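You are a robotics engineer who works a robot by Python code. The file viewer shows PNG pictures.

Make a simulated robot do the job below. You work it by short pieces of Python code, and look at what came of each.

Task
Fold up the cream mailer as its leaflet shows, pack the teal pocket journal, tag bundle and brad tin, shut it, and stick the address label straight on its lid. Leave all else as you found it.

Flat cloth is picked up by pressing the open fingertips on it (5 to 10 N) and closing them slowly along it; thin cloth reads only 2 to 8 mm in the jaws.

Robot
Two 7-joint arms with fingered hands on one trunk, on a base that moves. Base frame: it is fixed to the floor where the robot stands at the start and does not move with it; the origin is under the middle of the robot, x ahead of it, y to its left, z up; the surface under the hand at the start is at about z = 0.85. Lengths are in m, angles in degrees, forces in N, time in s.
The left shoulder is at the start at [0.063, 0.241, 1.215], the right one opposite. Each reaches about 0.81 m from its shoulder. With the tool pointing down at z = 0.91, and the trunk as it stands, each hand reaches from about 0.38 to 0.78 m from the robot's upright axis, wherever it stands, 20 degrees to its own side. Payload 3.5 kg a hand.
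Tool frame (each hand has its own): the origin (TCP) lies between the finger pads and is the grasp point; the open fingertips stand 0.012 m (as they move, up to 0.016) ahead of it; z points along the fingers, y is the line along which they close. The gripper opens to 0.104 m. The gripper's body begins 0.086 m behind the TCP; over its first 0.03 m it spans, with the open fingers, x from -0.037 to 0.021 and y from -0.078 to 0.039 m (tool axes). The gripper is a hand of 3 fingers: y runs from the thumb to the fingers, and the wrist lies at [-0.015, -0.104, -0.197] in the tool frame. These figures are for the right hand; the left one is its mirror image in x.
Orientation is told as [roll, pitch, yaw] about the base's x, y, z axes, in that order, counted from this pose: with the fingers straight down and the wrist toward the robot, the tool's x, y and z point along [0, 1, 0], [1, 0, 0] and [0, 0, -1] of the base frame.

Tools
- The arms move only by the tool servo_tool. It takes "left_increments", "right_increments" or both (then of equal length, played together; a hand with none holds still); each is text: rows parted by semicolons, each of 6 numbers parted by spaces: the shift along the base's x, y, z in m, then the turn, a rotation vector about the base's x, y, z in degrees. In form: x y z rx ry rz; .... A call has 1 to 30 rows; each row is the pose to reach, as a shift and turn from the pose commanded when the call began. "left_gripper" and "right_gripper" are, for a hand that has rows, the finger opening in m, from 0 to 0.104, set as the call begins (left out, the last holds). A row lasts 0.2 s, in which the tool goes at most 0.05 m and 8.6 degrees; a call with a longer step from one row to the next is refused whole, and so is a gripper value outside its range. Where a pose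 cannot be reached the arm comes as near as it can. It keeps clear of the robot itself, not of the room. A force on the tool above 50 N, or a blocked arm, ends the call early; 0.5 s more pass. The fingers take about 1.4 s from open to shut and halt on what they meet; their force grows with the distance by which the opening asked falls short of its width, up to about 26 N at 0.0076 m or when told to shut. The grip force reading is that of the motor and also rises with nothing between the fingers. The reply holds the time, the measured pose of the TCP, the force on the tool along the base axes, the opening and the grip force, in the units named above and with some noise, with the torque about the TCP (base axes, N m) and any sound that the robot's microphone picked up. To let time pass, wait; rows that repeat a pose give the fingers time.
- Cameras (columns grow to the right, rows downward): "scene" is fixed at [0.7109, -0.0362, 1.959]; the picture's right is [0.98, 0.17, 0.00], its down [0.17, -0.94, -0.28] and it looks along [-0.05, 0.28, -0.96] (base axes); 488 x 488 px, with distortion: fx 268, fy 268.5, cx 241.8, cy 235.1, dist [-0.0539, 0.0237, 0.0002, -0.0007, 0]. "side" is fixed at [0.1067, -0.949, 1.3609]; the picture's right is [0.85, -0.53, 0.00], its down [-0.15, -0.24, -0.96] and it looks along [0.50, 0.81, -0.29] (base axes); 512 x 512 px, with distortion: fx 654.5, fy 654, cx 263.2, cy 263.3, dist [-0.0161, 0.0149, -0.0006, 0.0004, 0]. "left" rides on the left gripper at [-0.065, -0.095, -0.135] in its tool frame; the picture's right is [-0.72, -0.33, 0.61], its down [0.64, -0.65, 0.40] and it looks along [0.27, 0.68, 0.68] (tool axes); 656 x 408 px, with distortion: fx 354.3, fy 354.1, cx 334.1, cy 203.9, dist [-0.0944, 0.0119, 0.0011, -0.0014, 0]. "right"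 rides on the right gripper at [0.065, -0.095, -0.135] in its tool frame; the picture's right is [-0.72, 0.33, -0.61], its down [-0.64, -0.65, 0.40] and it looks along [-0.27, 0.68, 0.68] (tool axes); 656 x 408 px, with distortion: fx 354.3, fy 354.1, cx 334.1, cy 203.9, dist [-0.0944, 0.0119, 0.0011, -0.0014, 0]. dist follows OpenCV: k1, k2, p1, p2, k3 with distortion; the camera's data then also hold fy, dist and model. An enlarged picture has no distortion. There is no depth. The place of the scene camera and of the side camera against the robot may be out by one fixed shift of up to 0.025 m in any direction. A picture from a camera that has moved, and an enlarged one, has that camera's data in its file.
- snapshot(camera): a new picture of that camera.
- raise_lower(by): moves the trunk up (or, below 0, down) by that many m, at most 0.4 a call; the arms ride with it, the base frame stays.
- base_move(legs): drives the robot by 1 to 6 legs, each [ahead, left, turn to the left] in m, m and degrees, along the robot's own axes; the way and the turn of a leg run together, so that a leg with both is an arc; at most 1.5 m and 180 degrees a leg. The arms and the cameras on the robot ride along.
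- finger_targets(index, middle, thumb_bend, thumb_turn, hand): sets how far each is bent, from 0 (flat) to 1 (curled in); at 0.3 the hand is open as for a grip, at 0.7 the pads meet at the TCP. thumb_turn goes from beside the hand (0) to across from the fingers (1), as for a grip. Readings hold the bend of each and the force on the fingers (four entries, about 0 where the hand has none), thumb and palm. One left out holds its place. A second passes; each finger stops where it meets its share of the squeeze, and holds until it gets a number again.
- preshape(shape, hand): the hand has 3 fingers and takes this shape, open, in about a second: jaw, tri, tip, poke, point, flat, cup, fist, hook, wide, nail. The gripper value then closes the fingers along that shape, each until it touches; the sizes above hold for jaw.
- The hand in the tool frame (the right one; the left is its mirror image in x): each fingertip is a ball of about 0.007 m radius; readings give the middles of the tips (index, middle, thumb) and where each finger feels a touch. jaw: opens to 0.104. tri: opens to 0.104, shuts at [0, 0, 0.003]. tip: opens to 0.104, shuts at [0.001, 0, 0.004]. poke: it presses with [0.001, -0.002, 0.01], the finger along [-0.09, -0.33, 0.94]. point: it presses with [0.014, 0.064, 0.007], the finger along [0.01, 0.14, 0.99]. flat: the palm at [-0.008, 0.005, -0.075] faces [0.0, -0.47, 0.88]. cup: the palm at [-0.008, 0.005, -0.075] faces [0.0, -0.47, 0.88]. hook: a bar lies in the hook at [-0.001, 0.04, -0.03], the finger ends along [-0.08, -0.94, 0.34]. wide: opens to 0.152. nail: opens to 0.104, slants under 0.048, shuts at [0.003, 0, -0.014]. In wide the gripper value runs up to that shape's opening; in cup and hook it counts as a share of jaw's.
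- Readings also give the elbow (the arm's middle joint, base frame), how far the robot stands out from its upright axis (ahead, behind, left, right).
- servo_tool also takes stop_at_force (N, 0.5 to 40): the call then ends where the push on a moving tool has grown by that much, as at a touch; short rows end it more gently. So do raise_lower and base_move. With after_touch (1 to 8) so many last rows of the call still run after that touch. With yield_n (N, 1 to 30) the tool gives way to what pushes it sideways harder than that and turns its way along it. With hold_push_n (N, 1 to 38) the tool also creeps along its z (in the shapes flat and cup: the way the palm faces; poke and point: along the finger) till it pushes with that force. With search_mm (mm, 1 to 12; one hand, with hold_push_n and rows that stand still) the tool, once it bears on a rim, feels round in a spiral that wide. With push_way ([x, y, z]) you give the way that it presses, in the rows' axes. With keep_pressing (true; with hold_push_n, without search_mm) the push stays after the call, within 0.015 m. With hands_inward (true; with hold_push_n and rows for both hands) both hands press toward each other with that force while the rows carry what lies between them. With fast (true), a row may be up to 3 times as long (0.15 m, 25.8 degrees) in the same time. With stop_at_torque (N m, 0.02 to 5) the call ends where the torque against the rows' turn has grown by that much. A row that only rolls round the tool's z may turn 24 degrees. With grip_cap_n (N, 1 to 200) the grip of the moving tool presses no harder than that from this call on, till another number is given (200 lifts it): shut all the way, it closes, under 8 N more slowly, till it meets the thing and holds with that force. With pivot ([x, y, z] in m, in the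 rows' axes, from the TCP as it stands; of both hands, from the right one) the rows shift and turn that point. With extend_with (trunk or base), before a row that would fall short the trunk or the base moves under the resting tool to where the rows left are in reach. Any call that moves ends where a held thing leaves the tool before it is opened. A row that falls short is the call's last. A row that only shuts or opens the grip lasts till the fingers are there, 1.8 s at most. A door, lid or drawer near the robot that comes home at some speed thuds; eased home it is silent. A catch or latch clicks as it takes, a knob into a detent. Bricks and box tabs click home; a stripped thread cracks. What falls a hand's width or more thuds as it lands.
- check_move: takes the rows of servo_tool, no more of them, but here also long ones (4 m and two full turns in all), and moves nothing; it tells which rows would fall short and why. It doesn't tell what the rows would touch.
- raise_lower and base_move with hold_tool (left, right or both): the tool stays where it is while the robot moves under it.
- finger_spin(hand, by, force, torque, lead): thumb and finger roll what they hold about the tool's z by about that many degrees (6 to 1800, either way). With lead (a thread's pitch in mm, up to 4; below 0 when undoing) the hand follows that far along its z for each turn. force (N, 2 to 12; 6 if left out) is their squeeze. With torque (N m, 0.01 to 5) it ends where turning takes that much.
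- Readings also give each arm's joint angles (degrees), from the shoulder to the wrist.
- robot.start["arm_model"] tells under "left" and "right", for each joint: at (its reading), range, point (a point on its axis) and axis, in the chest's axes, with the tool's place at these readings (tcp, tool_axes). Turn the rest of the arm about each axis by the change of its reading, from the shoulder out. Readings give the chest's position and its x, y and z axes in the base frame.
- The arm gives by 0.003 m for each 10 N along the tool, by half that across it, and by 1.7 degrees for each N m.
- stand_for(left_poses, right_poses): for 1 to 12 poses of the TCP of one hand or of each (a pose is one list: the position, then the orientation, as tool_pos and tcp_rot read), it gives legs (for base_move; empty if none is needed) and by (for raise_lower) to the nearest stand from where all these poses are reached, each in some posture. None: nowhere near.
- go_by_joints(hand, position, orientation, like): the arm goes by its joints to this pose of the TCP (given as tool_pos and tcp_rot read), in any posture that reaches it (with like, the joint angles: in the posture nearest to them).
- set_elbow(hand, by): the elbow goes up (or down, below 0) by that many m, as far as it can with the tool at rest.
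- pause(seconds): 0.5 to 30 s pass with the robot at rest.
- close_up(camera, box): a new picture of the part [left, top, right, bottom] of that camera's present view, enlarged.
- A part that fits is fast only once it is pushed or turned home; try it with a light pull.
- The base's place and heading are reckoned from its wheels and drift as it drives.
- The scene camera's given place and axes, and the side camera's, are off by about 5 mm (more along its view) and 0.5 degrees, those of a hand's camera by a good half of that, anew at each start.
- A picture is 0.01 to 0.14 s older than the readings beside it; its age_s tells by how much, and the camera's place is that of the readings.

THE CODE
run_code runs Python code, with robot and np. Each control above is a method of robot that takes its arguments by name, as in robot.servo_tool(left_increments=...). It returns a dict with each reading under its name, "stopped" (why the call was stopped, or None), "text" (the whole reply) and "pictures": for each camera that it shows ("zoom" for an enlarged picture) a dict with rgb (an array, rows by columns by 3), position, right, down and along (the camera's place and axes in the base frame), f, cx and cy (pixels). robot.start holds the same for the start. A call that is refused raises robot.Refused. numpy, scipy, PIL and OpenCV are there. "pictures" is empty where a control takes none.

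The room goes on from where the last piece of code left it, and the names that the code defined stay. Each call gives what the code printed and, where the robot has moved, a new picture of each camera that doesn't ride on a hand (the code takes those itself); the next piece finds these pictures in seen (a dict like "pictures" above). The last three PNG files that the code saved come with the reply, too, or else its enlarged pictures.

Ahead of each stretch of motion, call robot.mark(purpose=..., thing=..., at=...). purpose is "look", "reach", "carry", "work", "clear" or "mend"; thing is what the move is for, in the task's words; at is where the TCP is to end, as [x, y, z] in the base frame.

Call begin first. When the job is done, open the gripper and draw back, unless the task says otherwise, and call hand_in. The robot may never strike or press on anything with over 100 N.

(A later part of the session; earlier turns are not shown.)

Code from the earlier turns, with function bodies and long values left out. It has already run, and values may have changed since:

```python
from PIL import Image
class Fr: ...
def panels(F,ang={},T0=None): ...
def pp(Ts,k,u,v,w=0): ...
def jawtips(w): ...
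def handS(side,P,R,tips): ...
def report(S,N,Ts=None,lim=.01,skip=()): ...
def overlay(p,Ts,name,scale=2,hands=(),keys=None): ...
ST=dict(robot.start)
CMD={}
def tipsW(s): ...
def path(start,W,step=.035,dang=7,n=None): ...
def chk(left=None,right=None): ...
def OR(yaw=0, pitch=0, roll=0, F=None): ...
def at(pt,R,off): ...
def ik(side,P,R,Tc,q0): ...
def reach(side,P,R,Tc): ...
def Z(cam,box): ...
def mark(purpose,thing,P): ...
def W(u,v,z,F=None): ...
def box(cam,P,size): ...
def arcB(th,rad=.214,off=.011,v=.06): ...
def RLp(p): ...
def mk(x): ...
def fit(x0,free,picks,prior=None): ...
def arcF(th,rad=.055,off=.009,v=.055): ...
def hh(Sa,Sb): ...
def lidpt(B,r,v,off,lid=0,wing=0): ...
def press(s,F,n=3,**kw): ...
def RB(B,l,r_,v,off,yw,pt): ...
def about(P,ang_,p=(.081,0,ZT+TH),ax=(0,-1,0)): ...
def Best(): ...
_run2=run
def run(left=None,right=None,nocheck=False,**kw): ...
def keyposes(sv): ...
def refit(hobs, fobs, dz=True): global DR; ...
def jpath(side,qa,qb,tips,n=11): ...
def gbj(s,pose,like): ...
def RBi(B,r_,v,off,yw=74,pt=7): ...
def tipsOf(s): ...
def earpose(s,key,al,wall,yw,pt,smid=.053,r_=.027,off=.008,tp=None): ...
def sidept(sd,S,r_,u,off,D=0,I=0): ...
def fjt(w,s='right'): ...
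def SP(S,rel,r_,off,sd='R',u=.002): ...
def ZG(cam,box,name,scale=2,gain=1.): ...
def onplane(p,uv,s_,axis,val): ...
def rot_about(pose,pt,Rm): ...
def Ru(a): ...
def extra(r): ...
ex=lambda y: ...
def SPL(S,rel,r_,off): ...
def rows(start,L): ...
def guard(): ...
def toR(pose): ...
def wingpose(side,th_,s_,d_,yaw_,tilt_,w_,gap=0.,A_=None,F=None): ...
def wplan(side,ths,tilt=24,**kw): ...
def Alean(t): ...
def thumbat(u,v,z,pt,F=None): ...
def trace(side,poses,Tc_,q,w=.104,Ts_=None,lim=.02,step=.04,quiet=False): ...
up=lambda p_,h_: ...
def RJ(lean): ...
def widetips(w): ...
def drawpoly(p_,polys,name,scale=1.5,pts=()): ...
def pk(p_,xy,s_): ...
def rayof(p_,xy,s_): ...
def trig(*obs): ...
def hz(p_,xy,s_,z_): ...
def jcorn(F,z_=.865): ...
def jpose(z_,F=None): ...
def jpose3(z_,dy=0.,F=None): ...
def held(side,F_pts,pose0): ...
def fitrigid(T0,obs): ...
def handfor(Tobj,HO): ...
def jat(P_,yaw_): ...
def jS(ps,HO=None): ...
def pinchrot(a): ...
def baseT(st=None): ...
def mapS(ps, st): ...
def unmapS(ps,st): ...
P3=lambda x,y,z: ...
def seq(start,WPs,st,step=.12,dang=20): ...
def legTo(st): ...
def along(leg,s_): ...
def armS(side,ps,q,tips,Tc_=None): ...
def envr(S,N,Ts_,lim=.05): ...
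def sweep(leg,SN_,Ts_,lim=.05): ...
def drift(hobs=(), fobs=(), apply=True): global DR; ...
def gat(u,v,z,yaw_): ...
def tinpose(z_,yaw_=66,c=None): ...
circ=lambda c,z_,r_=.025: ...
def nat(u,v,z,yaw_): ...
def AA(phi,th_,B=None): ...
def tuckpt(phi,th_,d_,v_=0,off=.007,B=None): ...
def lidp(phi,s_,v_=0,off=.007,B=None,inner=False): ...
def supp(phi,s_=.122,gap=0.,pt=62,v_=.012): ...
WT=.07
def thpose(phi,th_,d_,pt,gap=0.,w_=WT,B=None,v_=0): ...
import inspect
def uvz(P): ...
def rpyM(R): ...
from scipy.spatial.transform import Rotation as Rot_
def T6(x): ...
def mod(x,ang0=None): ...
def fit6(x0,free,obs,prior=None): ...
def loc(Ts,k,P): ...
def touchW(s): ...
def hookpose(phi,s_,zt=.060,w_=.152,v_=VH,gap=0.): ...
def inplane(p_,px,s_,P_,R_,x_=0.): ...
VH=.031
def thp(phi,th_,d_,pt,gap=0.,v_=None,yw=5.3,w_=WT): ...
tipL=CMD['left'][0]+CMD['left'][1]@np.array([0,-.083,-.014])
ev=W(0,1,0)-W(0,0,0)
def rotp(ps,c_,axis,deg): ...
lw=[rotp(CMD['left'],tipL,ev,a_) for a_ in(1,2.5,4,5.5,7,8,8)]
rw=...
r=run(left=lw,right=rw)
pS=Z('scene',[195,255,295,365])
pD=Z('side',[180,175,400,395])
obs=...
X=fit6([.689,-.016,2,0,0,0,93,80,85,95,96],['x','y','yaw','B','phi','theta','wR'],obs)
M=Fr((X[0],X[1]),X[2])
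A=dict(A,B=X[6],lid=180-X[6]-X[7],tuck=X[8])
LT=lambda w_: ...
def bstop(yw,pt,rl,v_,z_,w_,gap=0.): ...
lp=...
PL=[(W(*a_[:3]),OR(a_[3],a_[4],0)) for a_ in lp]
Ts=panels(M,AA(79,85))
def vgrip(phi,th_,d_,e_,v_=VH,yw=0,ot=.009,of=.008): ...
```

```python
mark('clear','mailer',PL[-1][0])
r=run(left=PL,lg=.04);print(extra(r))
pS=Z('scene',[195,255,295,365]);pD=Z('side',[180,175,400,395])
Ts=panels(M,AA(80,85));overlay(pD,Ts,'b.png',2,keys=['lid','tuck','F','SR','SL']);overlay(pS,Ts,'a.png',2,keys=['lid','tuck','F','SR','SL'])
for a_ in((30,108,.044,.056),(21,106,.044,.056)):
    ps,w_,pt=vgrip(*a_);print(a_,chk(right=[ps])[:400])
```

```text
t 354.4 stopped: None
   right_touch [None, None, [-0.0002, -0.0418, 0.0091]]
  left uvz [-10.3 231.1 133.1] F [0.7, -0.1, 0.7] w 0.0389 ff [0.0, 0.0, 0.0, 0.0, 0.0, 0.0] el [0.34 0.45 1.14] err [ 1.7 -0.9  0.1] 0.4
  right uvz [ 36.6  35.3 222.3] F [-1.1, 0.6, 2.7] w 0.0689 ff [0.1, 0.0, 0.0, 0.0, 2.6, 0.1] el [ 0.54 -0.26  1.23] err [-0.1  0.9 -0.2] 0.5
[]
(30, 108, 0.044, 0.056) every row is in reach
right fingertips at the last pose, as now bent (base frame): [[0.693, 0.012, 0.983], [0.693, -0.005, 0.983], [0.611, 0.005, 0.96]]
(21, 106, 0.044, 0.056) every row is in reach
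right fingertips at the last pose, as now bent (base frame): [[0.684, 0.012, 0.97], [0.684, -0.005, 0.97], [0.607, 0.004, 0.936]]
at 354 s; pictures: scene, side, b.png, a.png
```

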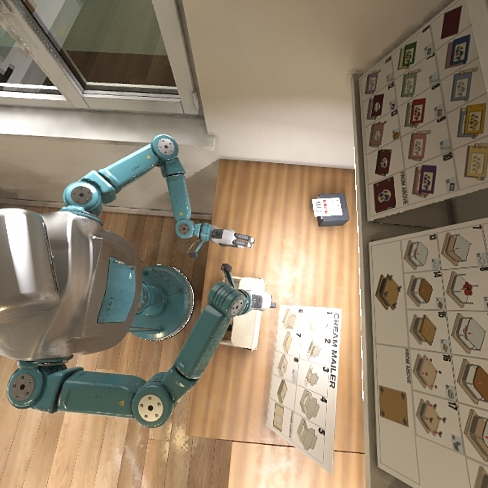

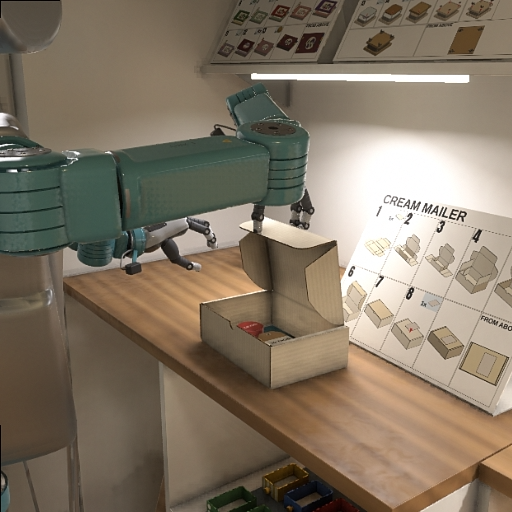

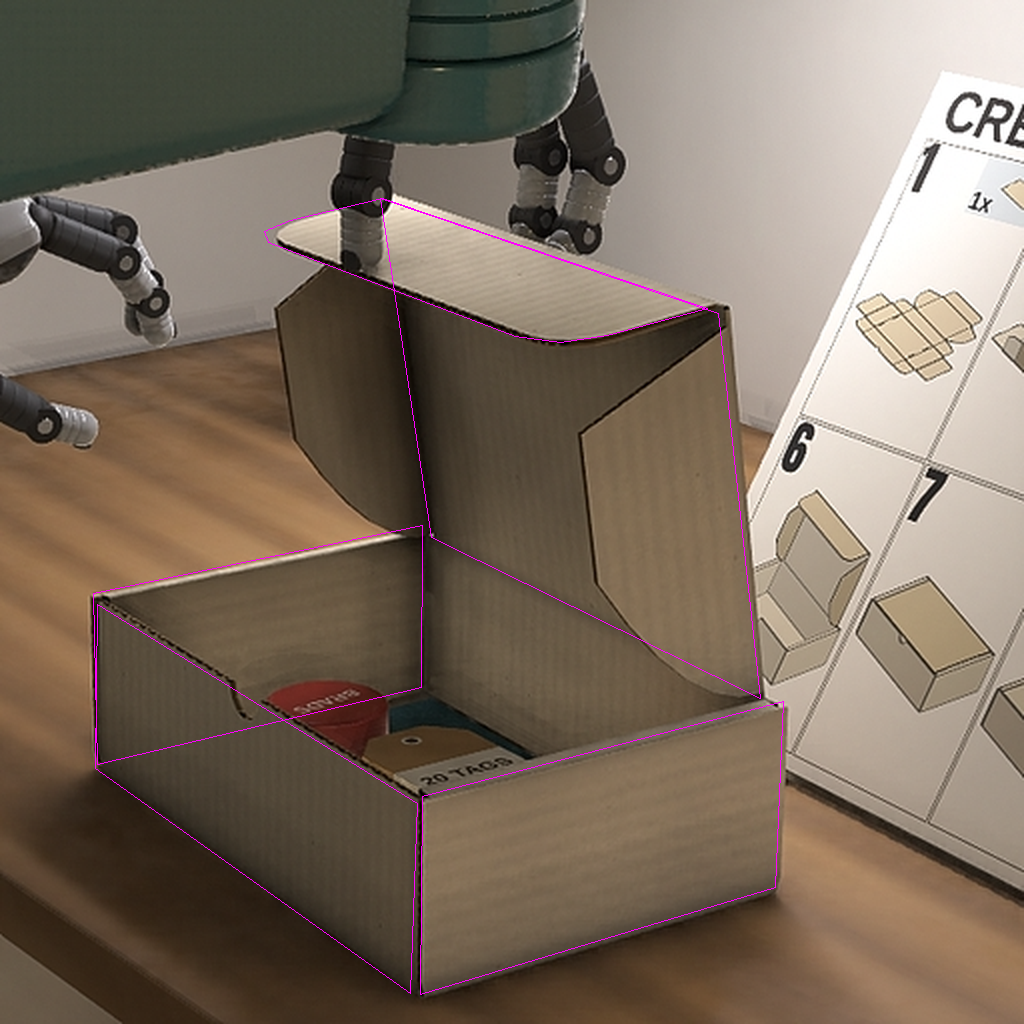

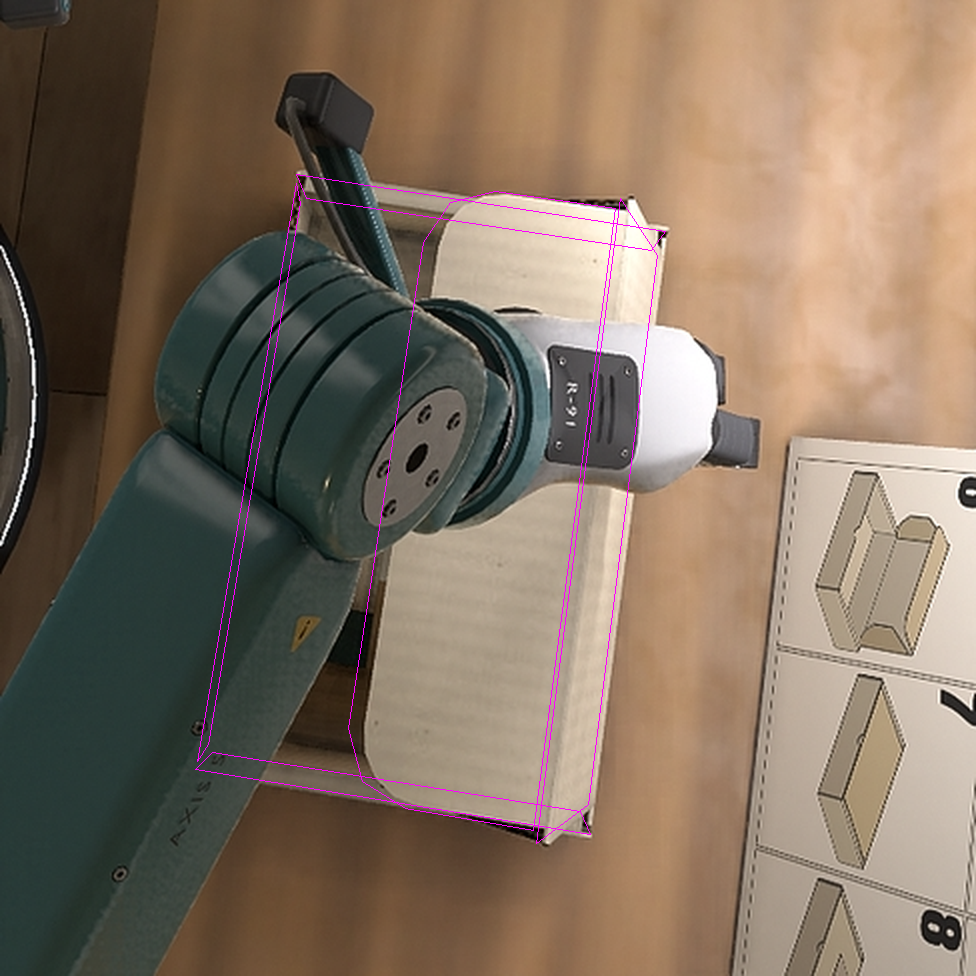

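```python
A=dict(A,B=93.5)
def pin(phi,th_,d_,pt,w_=.07,ot=.005): return at(pp(panels(M,AA(phi,th_)),'tuck',.308+d_,VH,-ot),OR(0,pt,0),jawtips(w_)[2])
g0,w0,p0=vgrip(60,97,.057,.058,ot=.0055,of=.007);print(w0,p0)
rw=[pin(76,90,.058,-10),pin(68,94,.0575,-11),pin(60,97,.057,p0)]
PR=path(CMD['right'],rw,n=6)
g1,w1,p1=vgrip(53,107,.045,.057,ot=.0055,of=.0055);print(w1,p1)
for b in PR: print(uvz(b[0]+b[1]@jawtips(.07)[2]),report(*handS('right',b[0],b[1],jawtips(.07)),panels(M,AA(60,97)),lim=.002))
mark('work','mailer lid',g1[0])
r=run(right=PR);print(extra(r))
pD0=Z('side',[180,200,380,400]);overlay(pD0,panels(M,AA(60,97)),'b.png',2,keys=['lid','tuck','F','SR','SL'])
```

```text
0.0728 -10.6
0.0573 -6.6
[-13.2  30.6 221.9] {}
[-21.1  31.  215.4] {}
[-28.8  31.  207.3] {}
[-36.1  31.  198.7] {}
[-43.2  31.  189.6] {'tuck': ('thumb', -1)}
[-49.9  31.  180.1] {'lid': ('index', -5), 'tuck': ('thumb', -4)}
t 356.0 stopped: None
   right_touch [[0.0053, 0.0391, 0.0062], [-0.0115, 0.0399, 0.0063], [-0.0003, -0.0408, 0.0065]]
  left uvz [-11.6 231.1 132.5] F [-0.5, -0.3, 0.3] w 0.0386 ff [0.0, 0.0, 0.0, 0.0, 0.1, 0.0] el [0.34 0.45 1.14] err [ 0.4 -0.9 -0.5] 0.3
  right uvz [ -8.4  32.6 177. ] F [-0.7, 0.1, 4.5] w 0.0706 ff [2.1, 1.3, 0.0, 0.0, 2.6, 0.0] el [ 0.55 -0.28  1.2 ] err [-0.7  1.6  1.7] 0.1
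[]
at 356 s; pictures: scene, side, b.png
```

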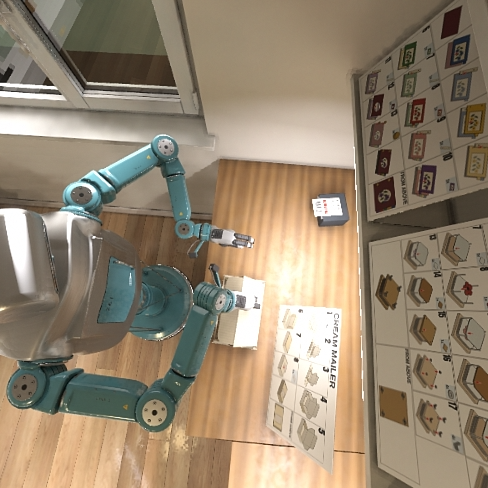

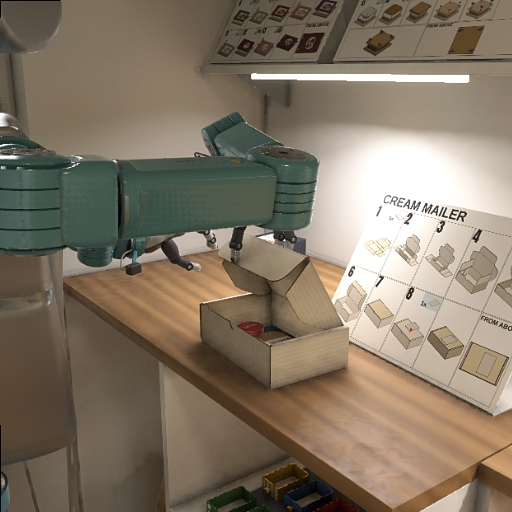

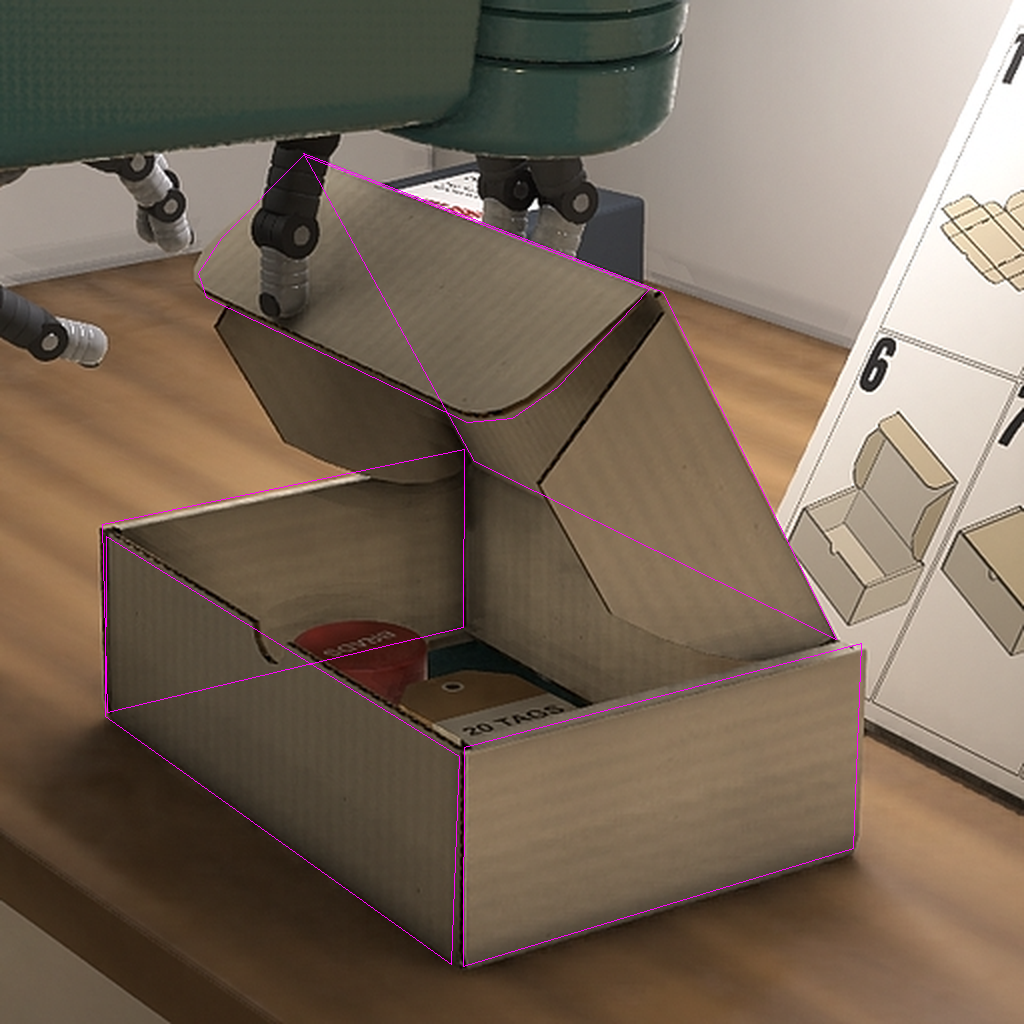

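```python
def vg(phi,th_,d_=.046,e_=.058): return vgrip(phi,th_,d_,e_,ot=.005,of=.005)
gs=[vg(ph,105.5) for ph in(55,50,44,38,33,30)]
print([(g[1],g[2]) for g in gs])
PR=[g[0] for g in gs];wV=gs[0][1]
r=run(right=PR,rg=wV);print(extra(r))
pS=Z('scene',[195,255,295,365]);pD=Z('side',[180,230,370,420])
Ts=panels(M,AA(30,105.5));overlay(pD,Ts,'b.png',2,keys=['lid','tuck','F']);overlay(pS,Ts,'a.png',2,keys=['lid','tuck','F'])
```

```text
[(np.float64(0.0587), np.float64(-9.1)), (np.float64(0.0587), np.float64(-4.0)), (np.float64(0.0587), np.float64(2.0)), (np.float64(0.0587), np.float64(7.9)), (np.float64(0.0587), np.float64(12.9)), (np.float64(0.0587), np.float64(16.0))]
t 357.7 stopped: None
   right_touch [[0.0057, 0.0347, 0.0073], [-0.0114, 0.0358, 0.0085], [-0.0003, -0.0369, 0.007]]
  left uvz [-11.6 231.2 132.6] F [0.0, 0.7, 0.9] w 0.0386 ff [0.1, 0.0, 0.0, 0.0, 0.0, 0.0] el [0.34 0.45 1.14] err [ 0.4 -0.8 -0.4] 0.3
  right uvz [-40.3  32.2 123.9] F [-2.1, 1.0, 3.2] w 0.0682 ff [2.8, 0.8, 0.0, 0.0, 3.0, 0.1] el [ 0.54 -0.29  1.17] err [-0.7  1.2  1.1] 0.2
[]
at 358 s; pictures: scene, side, b.png, a.png
```

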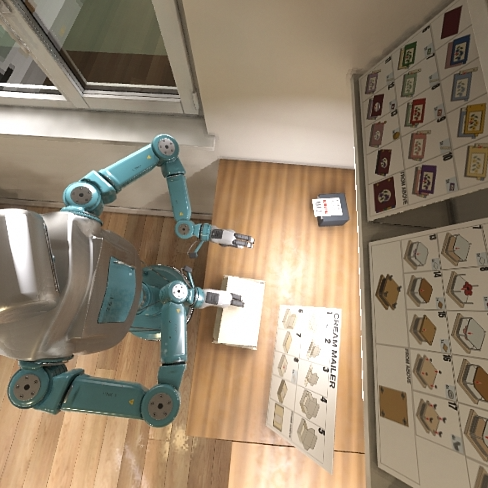

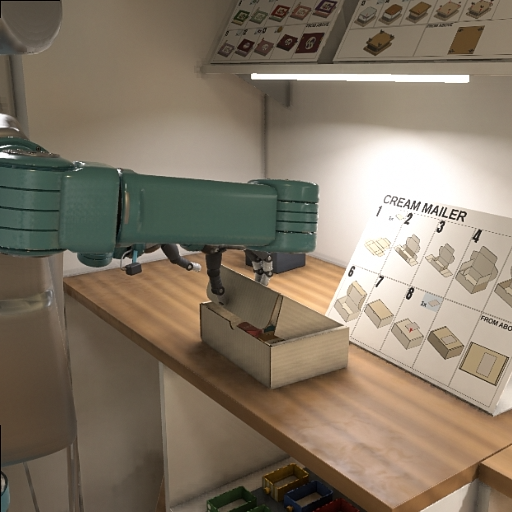

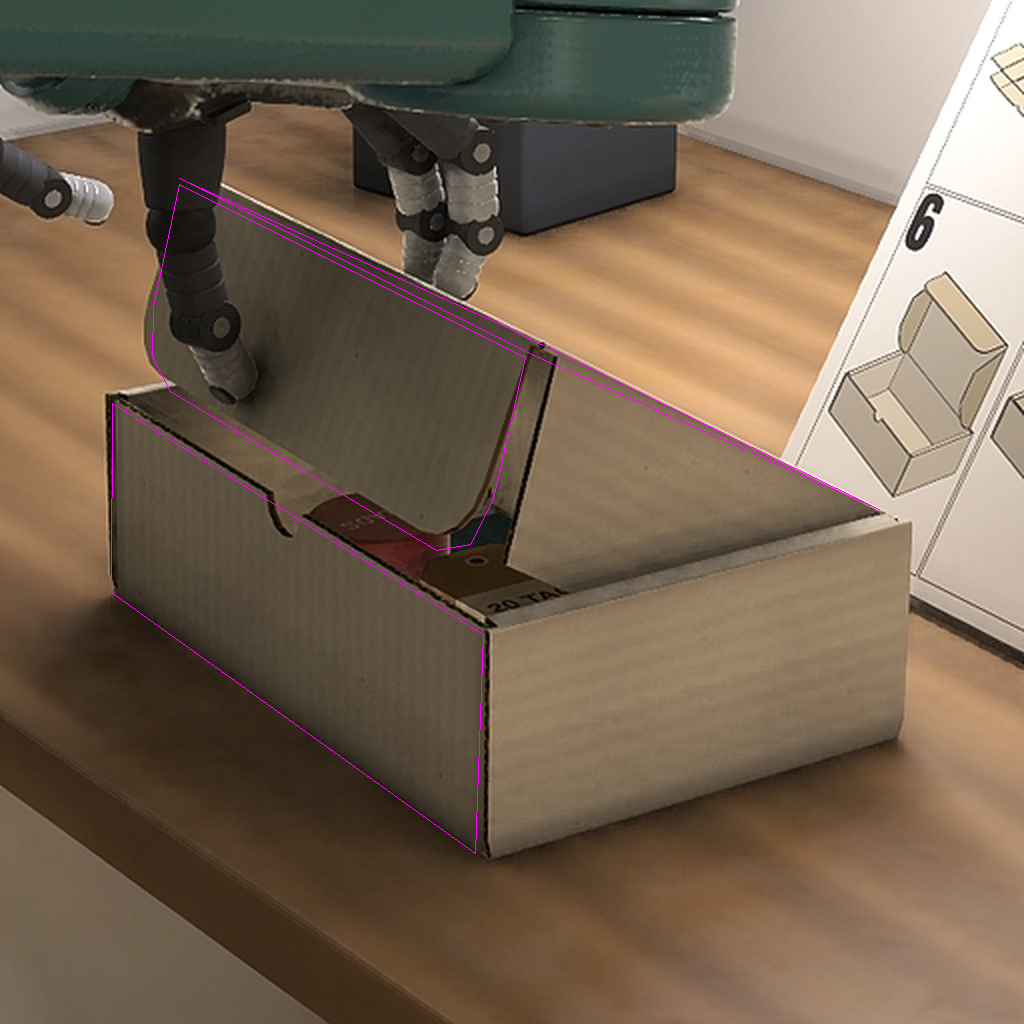

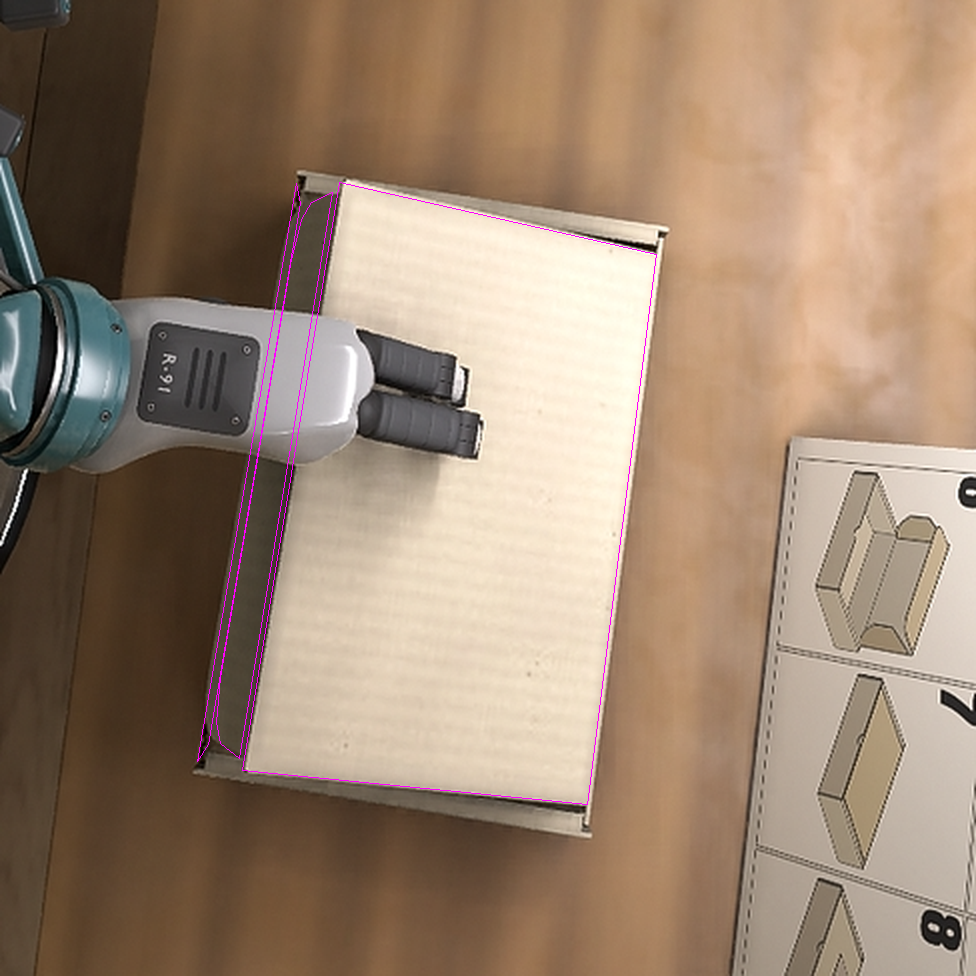

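```python
print(r['text'][:1500])
pD=Z('side',[195,280,295,380]);pS=Z('scene',[205,320,245,360])
Image.fromarray(np.asarray(pD['rgb']).astype(np.uint8)).resize((1024,1024),Image.LANCZOS).save('a.png')
Image.fromarray(np.asarray(pS['rgb']).astype(np.uint8)).resize((976,976),Image.LANCZOS).save('b.png')
pr=robot.snapshot(camera='right')['pictures']['right'];Image.fromarray(np.asarray(pr['rgb']).astype(np.uint8)).resize((1312,816),Image.LANCZOS).save('c.png')
```

```text
t: 357.7
left_tool_pos: [0.6769, 0.2055, 0.9831]
left_tcp_rot: [-0.2, -48.7, 1.1]
left_wrist_force: [0.0, 0.7, 0.9]
left_ft_torque: [-0.03, -0.01, 0.04]
left_width: 0.0386
left_grasp_force: 0.1
left_shape: wide
left_bend: [0.55, 0.55, 0.55, 1.0]
left_finger forces: [0.1, 0.0, 0.0, 0.0, 0.0, 0.0]
left_fingertips: [[-0.0057, 0.0271, 0.0039], [0.0106, 0.0265, 0.0043], [0.0, -0.0276, 0.0029]]
left_joint angles: [75.8, 55.8, -106.0, 123.9, -32.5, -70.1, 109.6]
left_elbow: [0.3441, 0.4481, 1.1401]
right_tool_pos: [0.6519, 0.006, 0.9744]
right_tcp_rot: [-0.2, -16.0, 1.1]
right_wrist_force: [-2.1, 1.0, 3.2]
right_ft_torque: [0.02, -0.08, -0.01]
right_width: 0.0682
right_grasp_force: 5.1
right_shape: jaw
right_bend: [0.46, 0.44, 0.43, 0.99]
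right_finger forces: [2.8, 0.8, 0.0, 0.0, 3.0, 0.1]
right_fingertips: [[0.0059, 0.0399, 0.0038], [-0.0114, 0.04, 0.0034], [-0.0003, -0.0413, 0.0031]]
right_touch: [[0.0057, 0.0347, 0.0073], [-0.0114, 0.0358, 0.0085], [-0.0003, -0.0369, 0.007]]
right_joint angles: [88.6, 12.3, -98.0, 110.2, 27.7, -97.1, 103.3]
right_elbow: [0.5408, -0.2899, 1.173]
right joints allow a turn about the tool's z of: [80.0, -80.0]
trunk travel left (down, up): [-0.314, 0.44]
robot x, y, heading: [0.1564, -0.0487, 5.6]
stands out: [0.578, 0.24, 0.541, 0.334]
chest position: [0.198, -0.0423, 1.2198]
chest axes: [[0.9883, 0.0994, -0.1161], [-0.1001, 0.995, -0.0001], [0.1155, 0.0117, 0.9932]]
at 358 s; pictures: a.png, b.png, c.png
```

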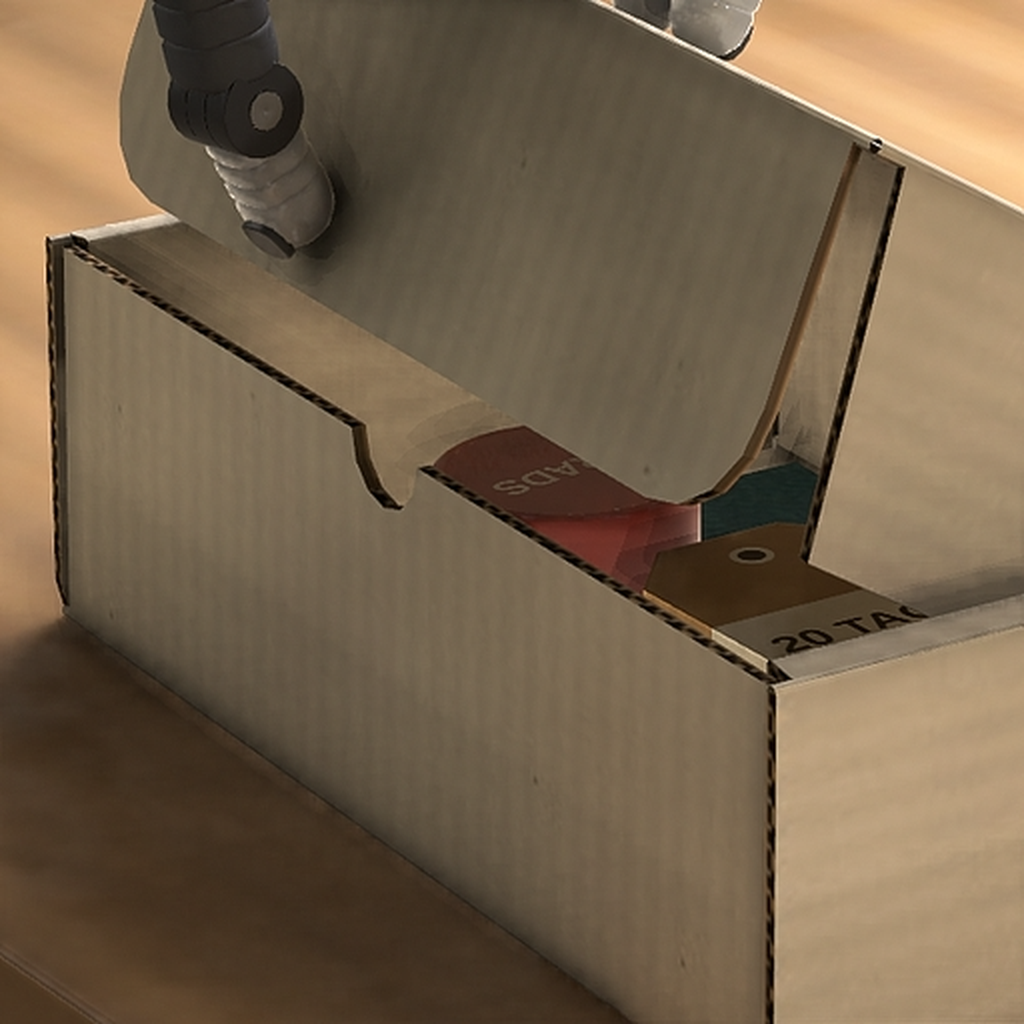

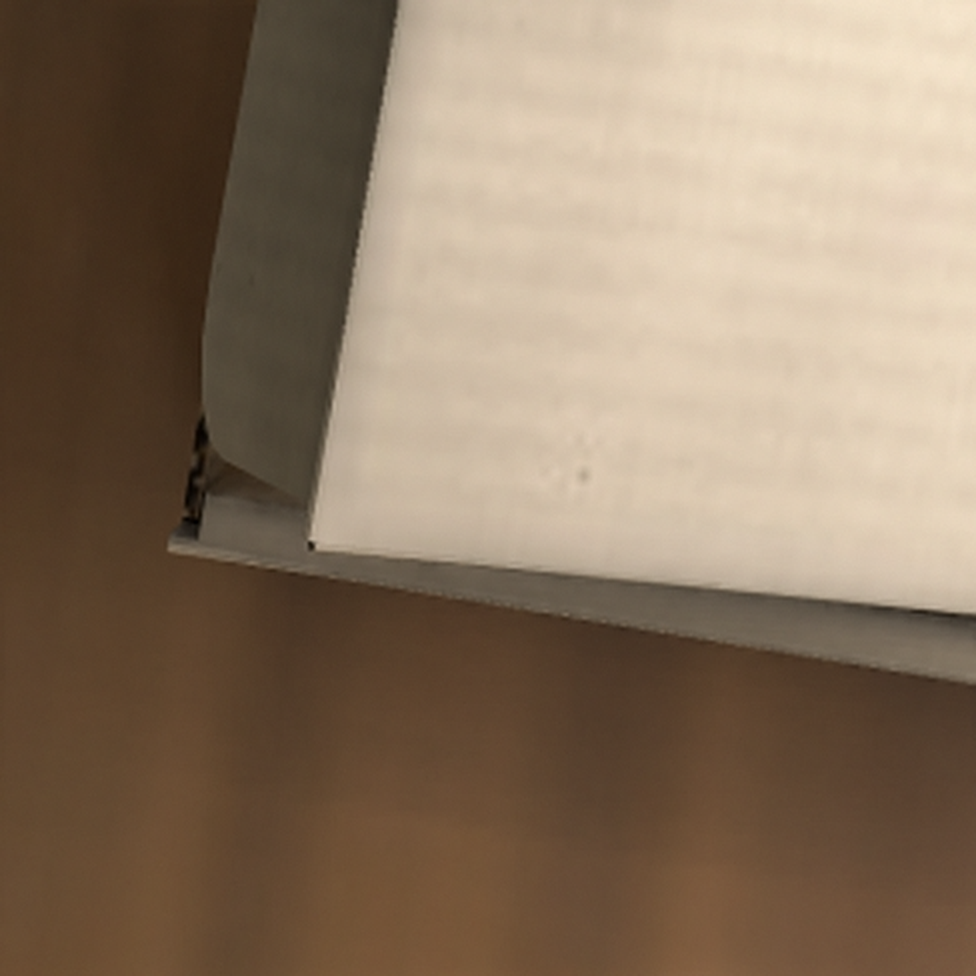

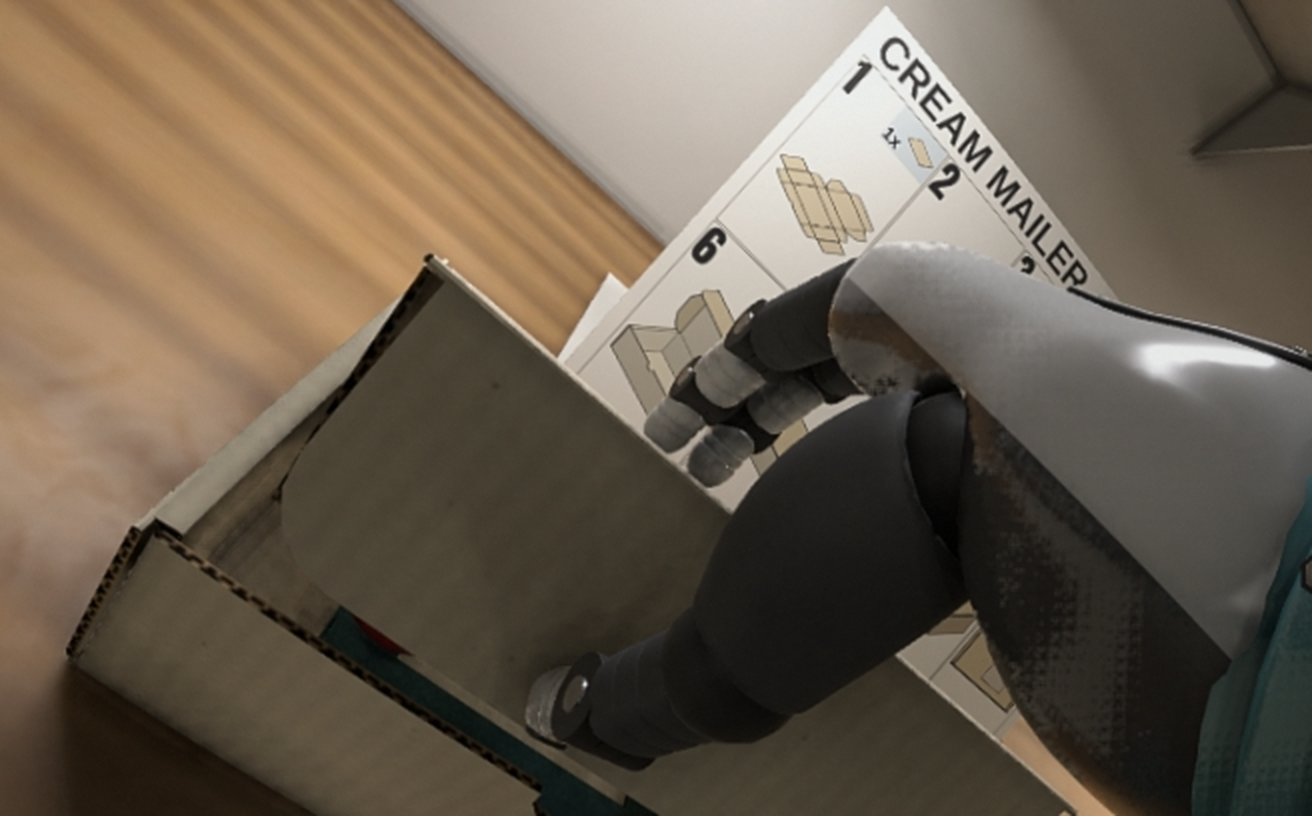

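```python
ev=W(0,1,0)-W(0,0,0);eu=W(1,0,0)-W(0,0,0)
HG=pp(panels(M,AA(30,100)),'lid',.154,VH,.0015);print(uvz(HG))
c0=CMD['right'];c1=(c0[0]+c0[1]@np.array([0,.002,0]),c0[1])
PR=[rotp(c1,HG,ev,-a_) for a_ in(1,2.5,4)]
print([uvz(q[0]) for q in PR])
r=run(right=PR,rg=.0618,grip_cap_n=200);print(extra(r),ST['right_grasp_force'])
pD=Z('side',[195,280,295,380]);pS=Z('scene',[205,320,245,360])
Image.fromarray(np.asarray(pD['rgb']).astype(np.uint8)).resize((1024,1024),Image.LANCZOS).save('a.png')
Image.fromarray(np.asarray(pS['rgb']).astype(np.uint8)).resize((976,976),Image.LANCZOS).save('b.png')
pS2=Z('scene',[213,268,247,302]);Image.fromarray(np.asarray(pS2['rgb']).astype(np.uint8)).resize((976,976),Image.LANCZOS).save('c.png')
```

```text
[76.5 31.  75.9]
[array([-38.5,  31. , 121.4]), array([-39.7,  31. , 118.4]), array([-40.7,  31. , 115.3])]
t 358.7 stopped: None
   right_touch [[0.0058, 0.0339, 0.0083], [-0.011, 0.0349, 0.0081], [0.0005, -0.035, 0.007]]
  left uvz [-11.2 231.2 132.9] F [0.0, 0.7, -0.4] w 0.0386 ff [0.1, 0.0, 0.0, 0.1, 0.0, 0.1] el [0.34 0.45 1.14] err [ 0.8 -0.8 -0.1] 0.3
  right uvz [-40.6  31.6 115.2] F [-1.8, -1.5, 3.9] w 0.0663 ff [3.4, 0.6, 0.0, 0.0, 2.9, 0.0] el [ 0.54 -0.28  1.16] err [ 0.1  0.6 -0.1] 0.3
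[] 4.8
at 359 s; pictures: scene, side, a.png, b.png, c.png
```

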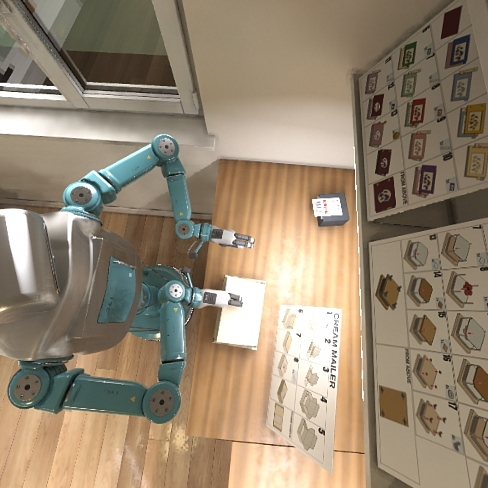

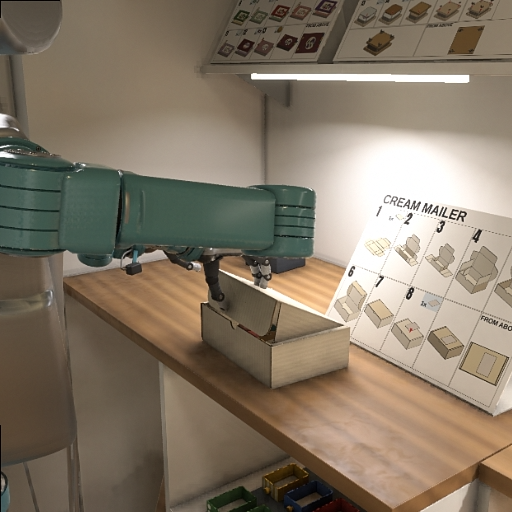

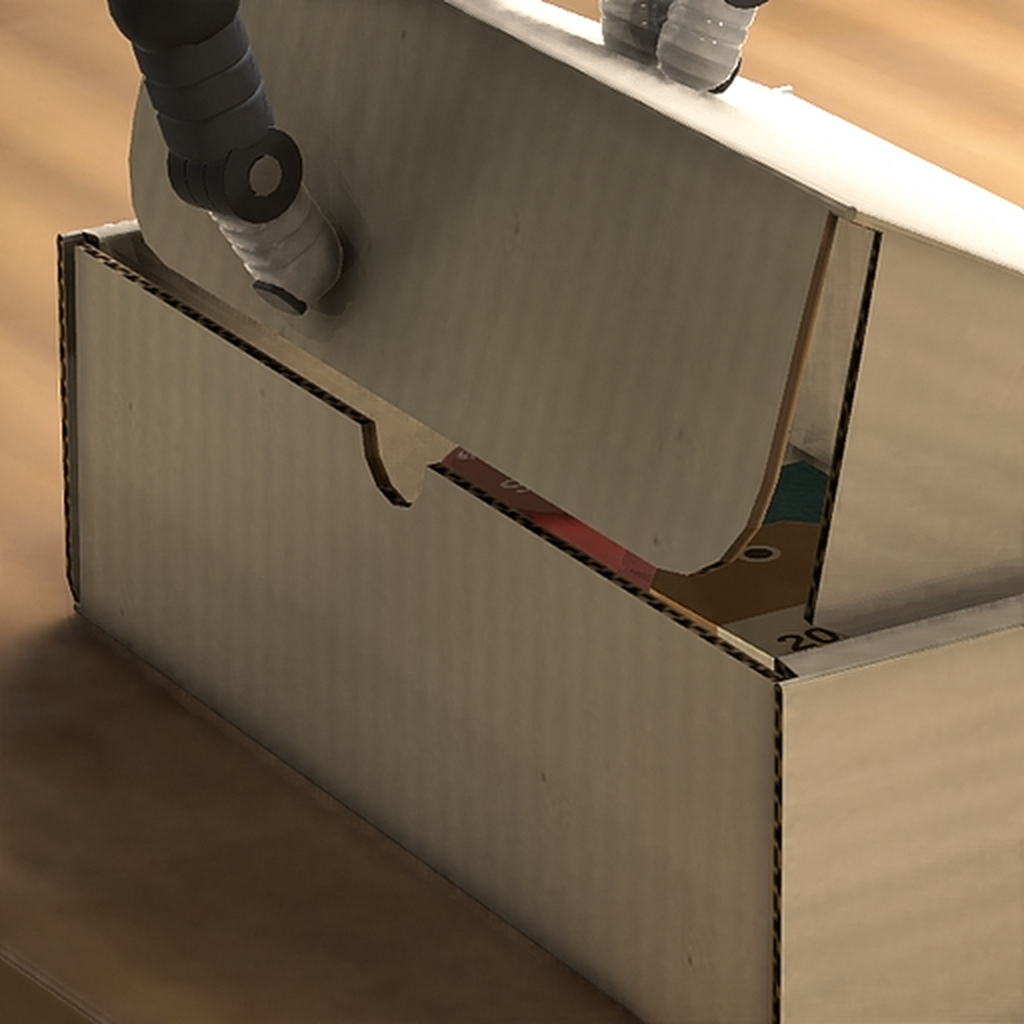

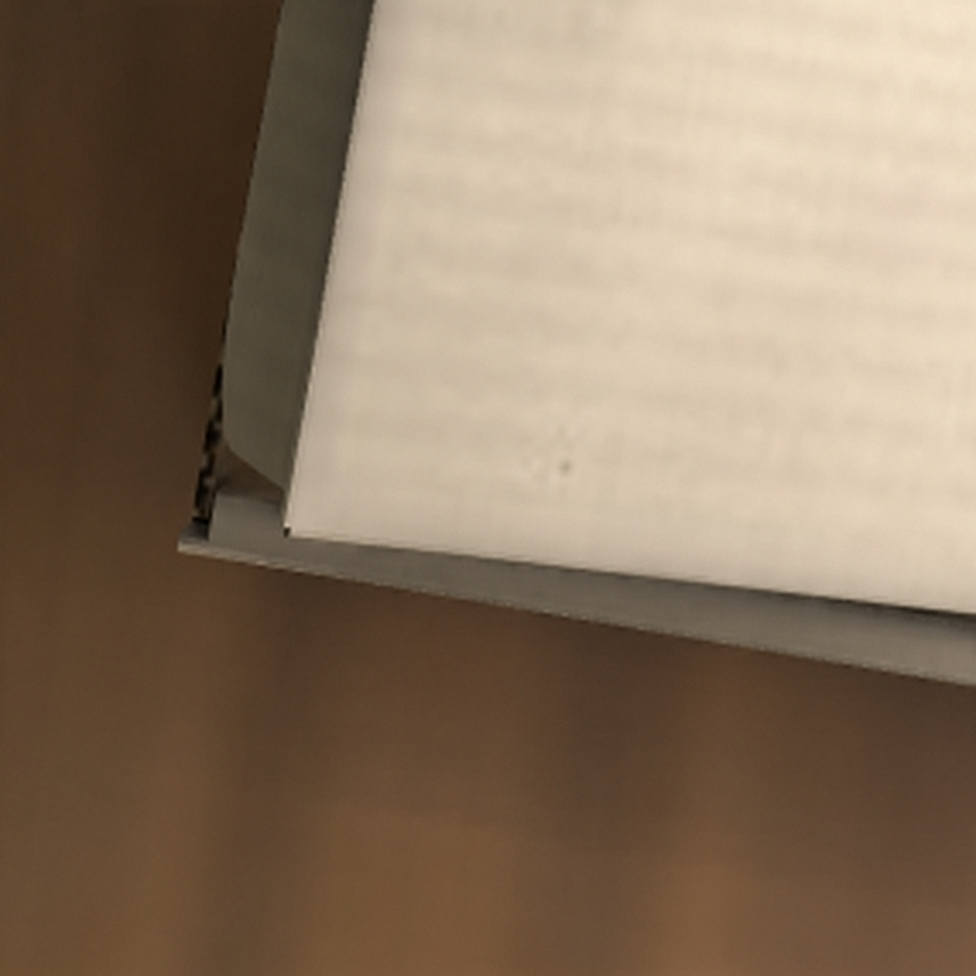

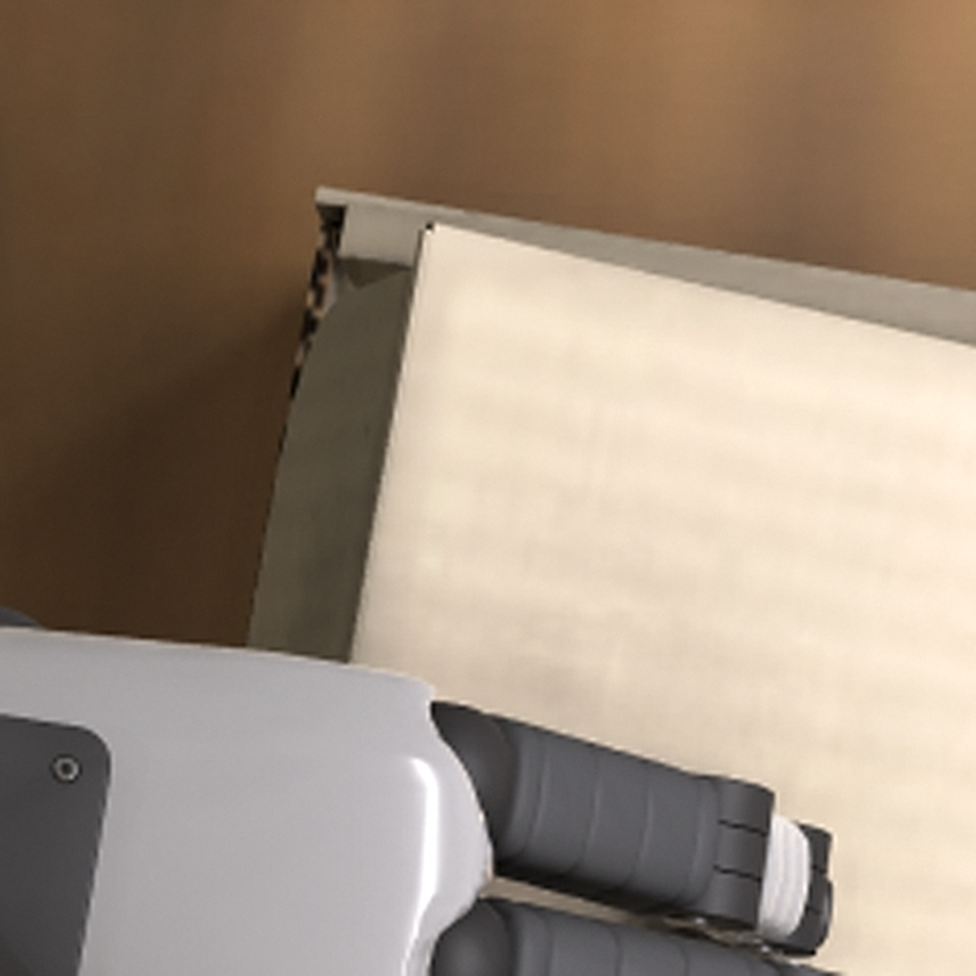

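```python
t=chk(right=[CMD['right']]);print(t)
print(r['text'][r['text'].find('right_tool_pos'):][:900])
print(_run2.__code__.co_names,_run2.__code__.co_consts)
pS=Z('scene',[205,320,245,360]);Image.fromarray(np.asarray(pS['rgb']).astype(np.uint8)).resize((976,976),Image.LANCZOS).save('b.png')
```

```text
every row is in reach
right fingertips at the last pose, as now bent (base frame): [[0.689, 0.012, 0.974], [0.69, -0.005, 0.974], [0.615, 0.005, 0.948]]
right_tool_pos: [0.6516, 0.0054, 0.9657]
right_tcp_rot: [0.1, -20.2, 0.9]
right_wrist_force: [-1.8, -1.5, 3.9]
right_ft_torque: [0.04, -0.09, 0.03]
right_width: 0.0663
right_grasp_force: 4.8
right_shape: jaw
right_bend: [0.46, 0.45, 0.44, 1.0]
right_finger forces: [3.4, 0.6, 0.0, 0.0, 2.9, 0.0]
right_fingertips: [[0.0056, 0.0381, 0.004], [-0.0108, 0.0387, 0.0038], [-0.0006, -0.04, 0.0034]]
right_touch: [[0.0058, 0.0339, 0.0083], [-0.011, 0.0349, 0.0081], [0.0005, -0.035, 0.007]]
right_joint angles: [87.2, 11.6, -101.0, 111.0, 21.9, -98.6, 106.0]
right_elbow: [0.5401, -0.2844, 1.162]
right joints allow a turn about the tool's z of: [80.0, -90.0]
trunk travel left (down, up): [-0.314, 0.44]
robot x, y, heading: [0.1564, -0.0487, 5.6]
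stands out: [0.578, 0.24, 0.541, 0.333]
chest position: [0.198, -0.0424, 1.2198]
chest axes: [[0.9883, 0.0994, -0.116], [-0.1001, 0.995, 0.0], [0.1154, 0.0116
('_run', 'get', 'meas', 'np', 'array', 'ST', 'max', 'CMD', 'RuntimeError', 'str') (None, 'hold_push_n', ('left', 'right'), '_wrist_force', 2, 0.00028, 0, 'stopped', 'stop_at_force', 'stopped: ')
at 359 s; pictures: scene, side, b.png
```

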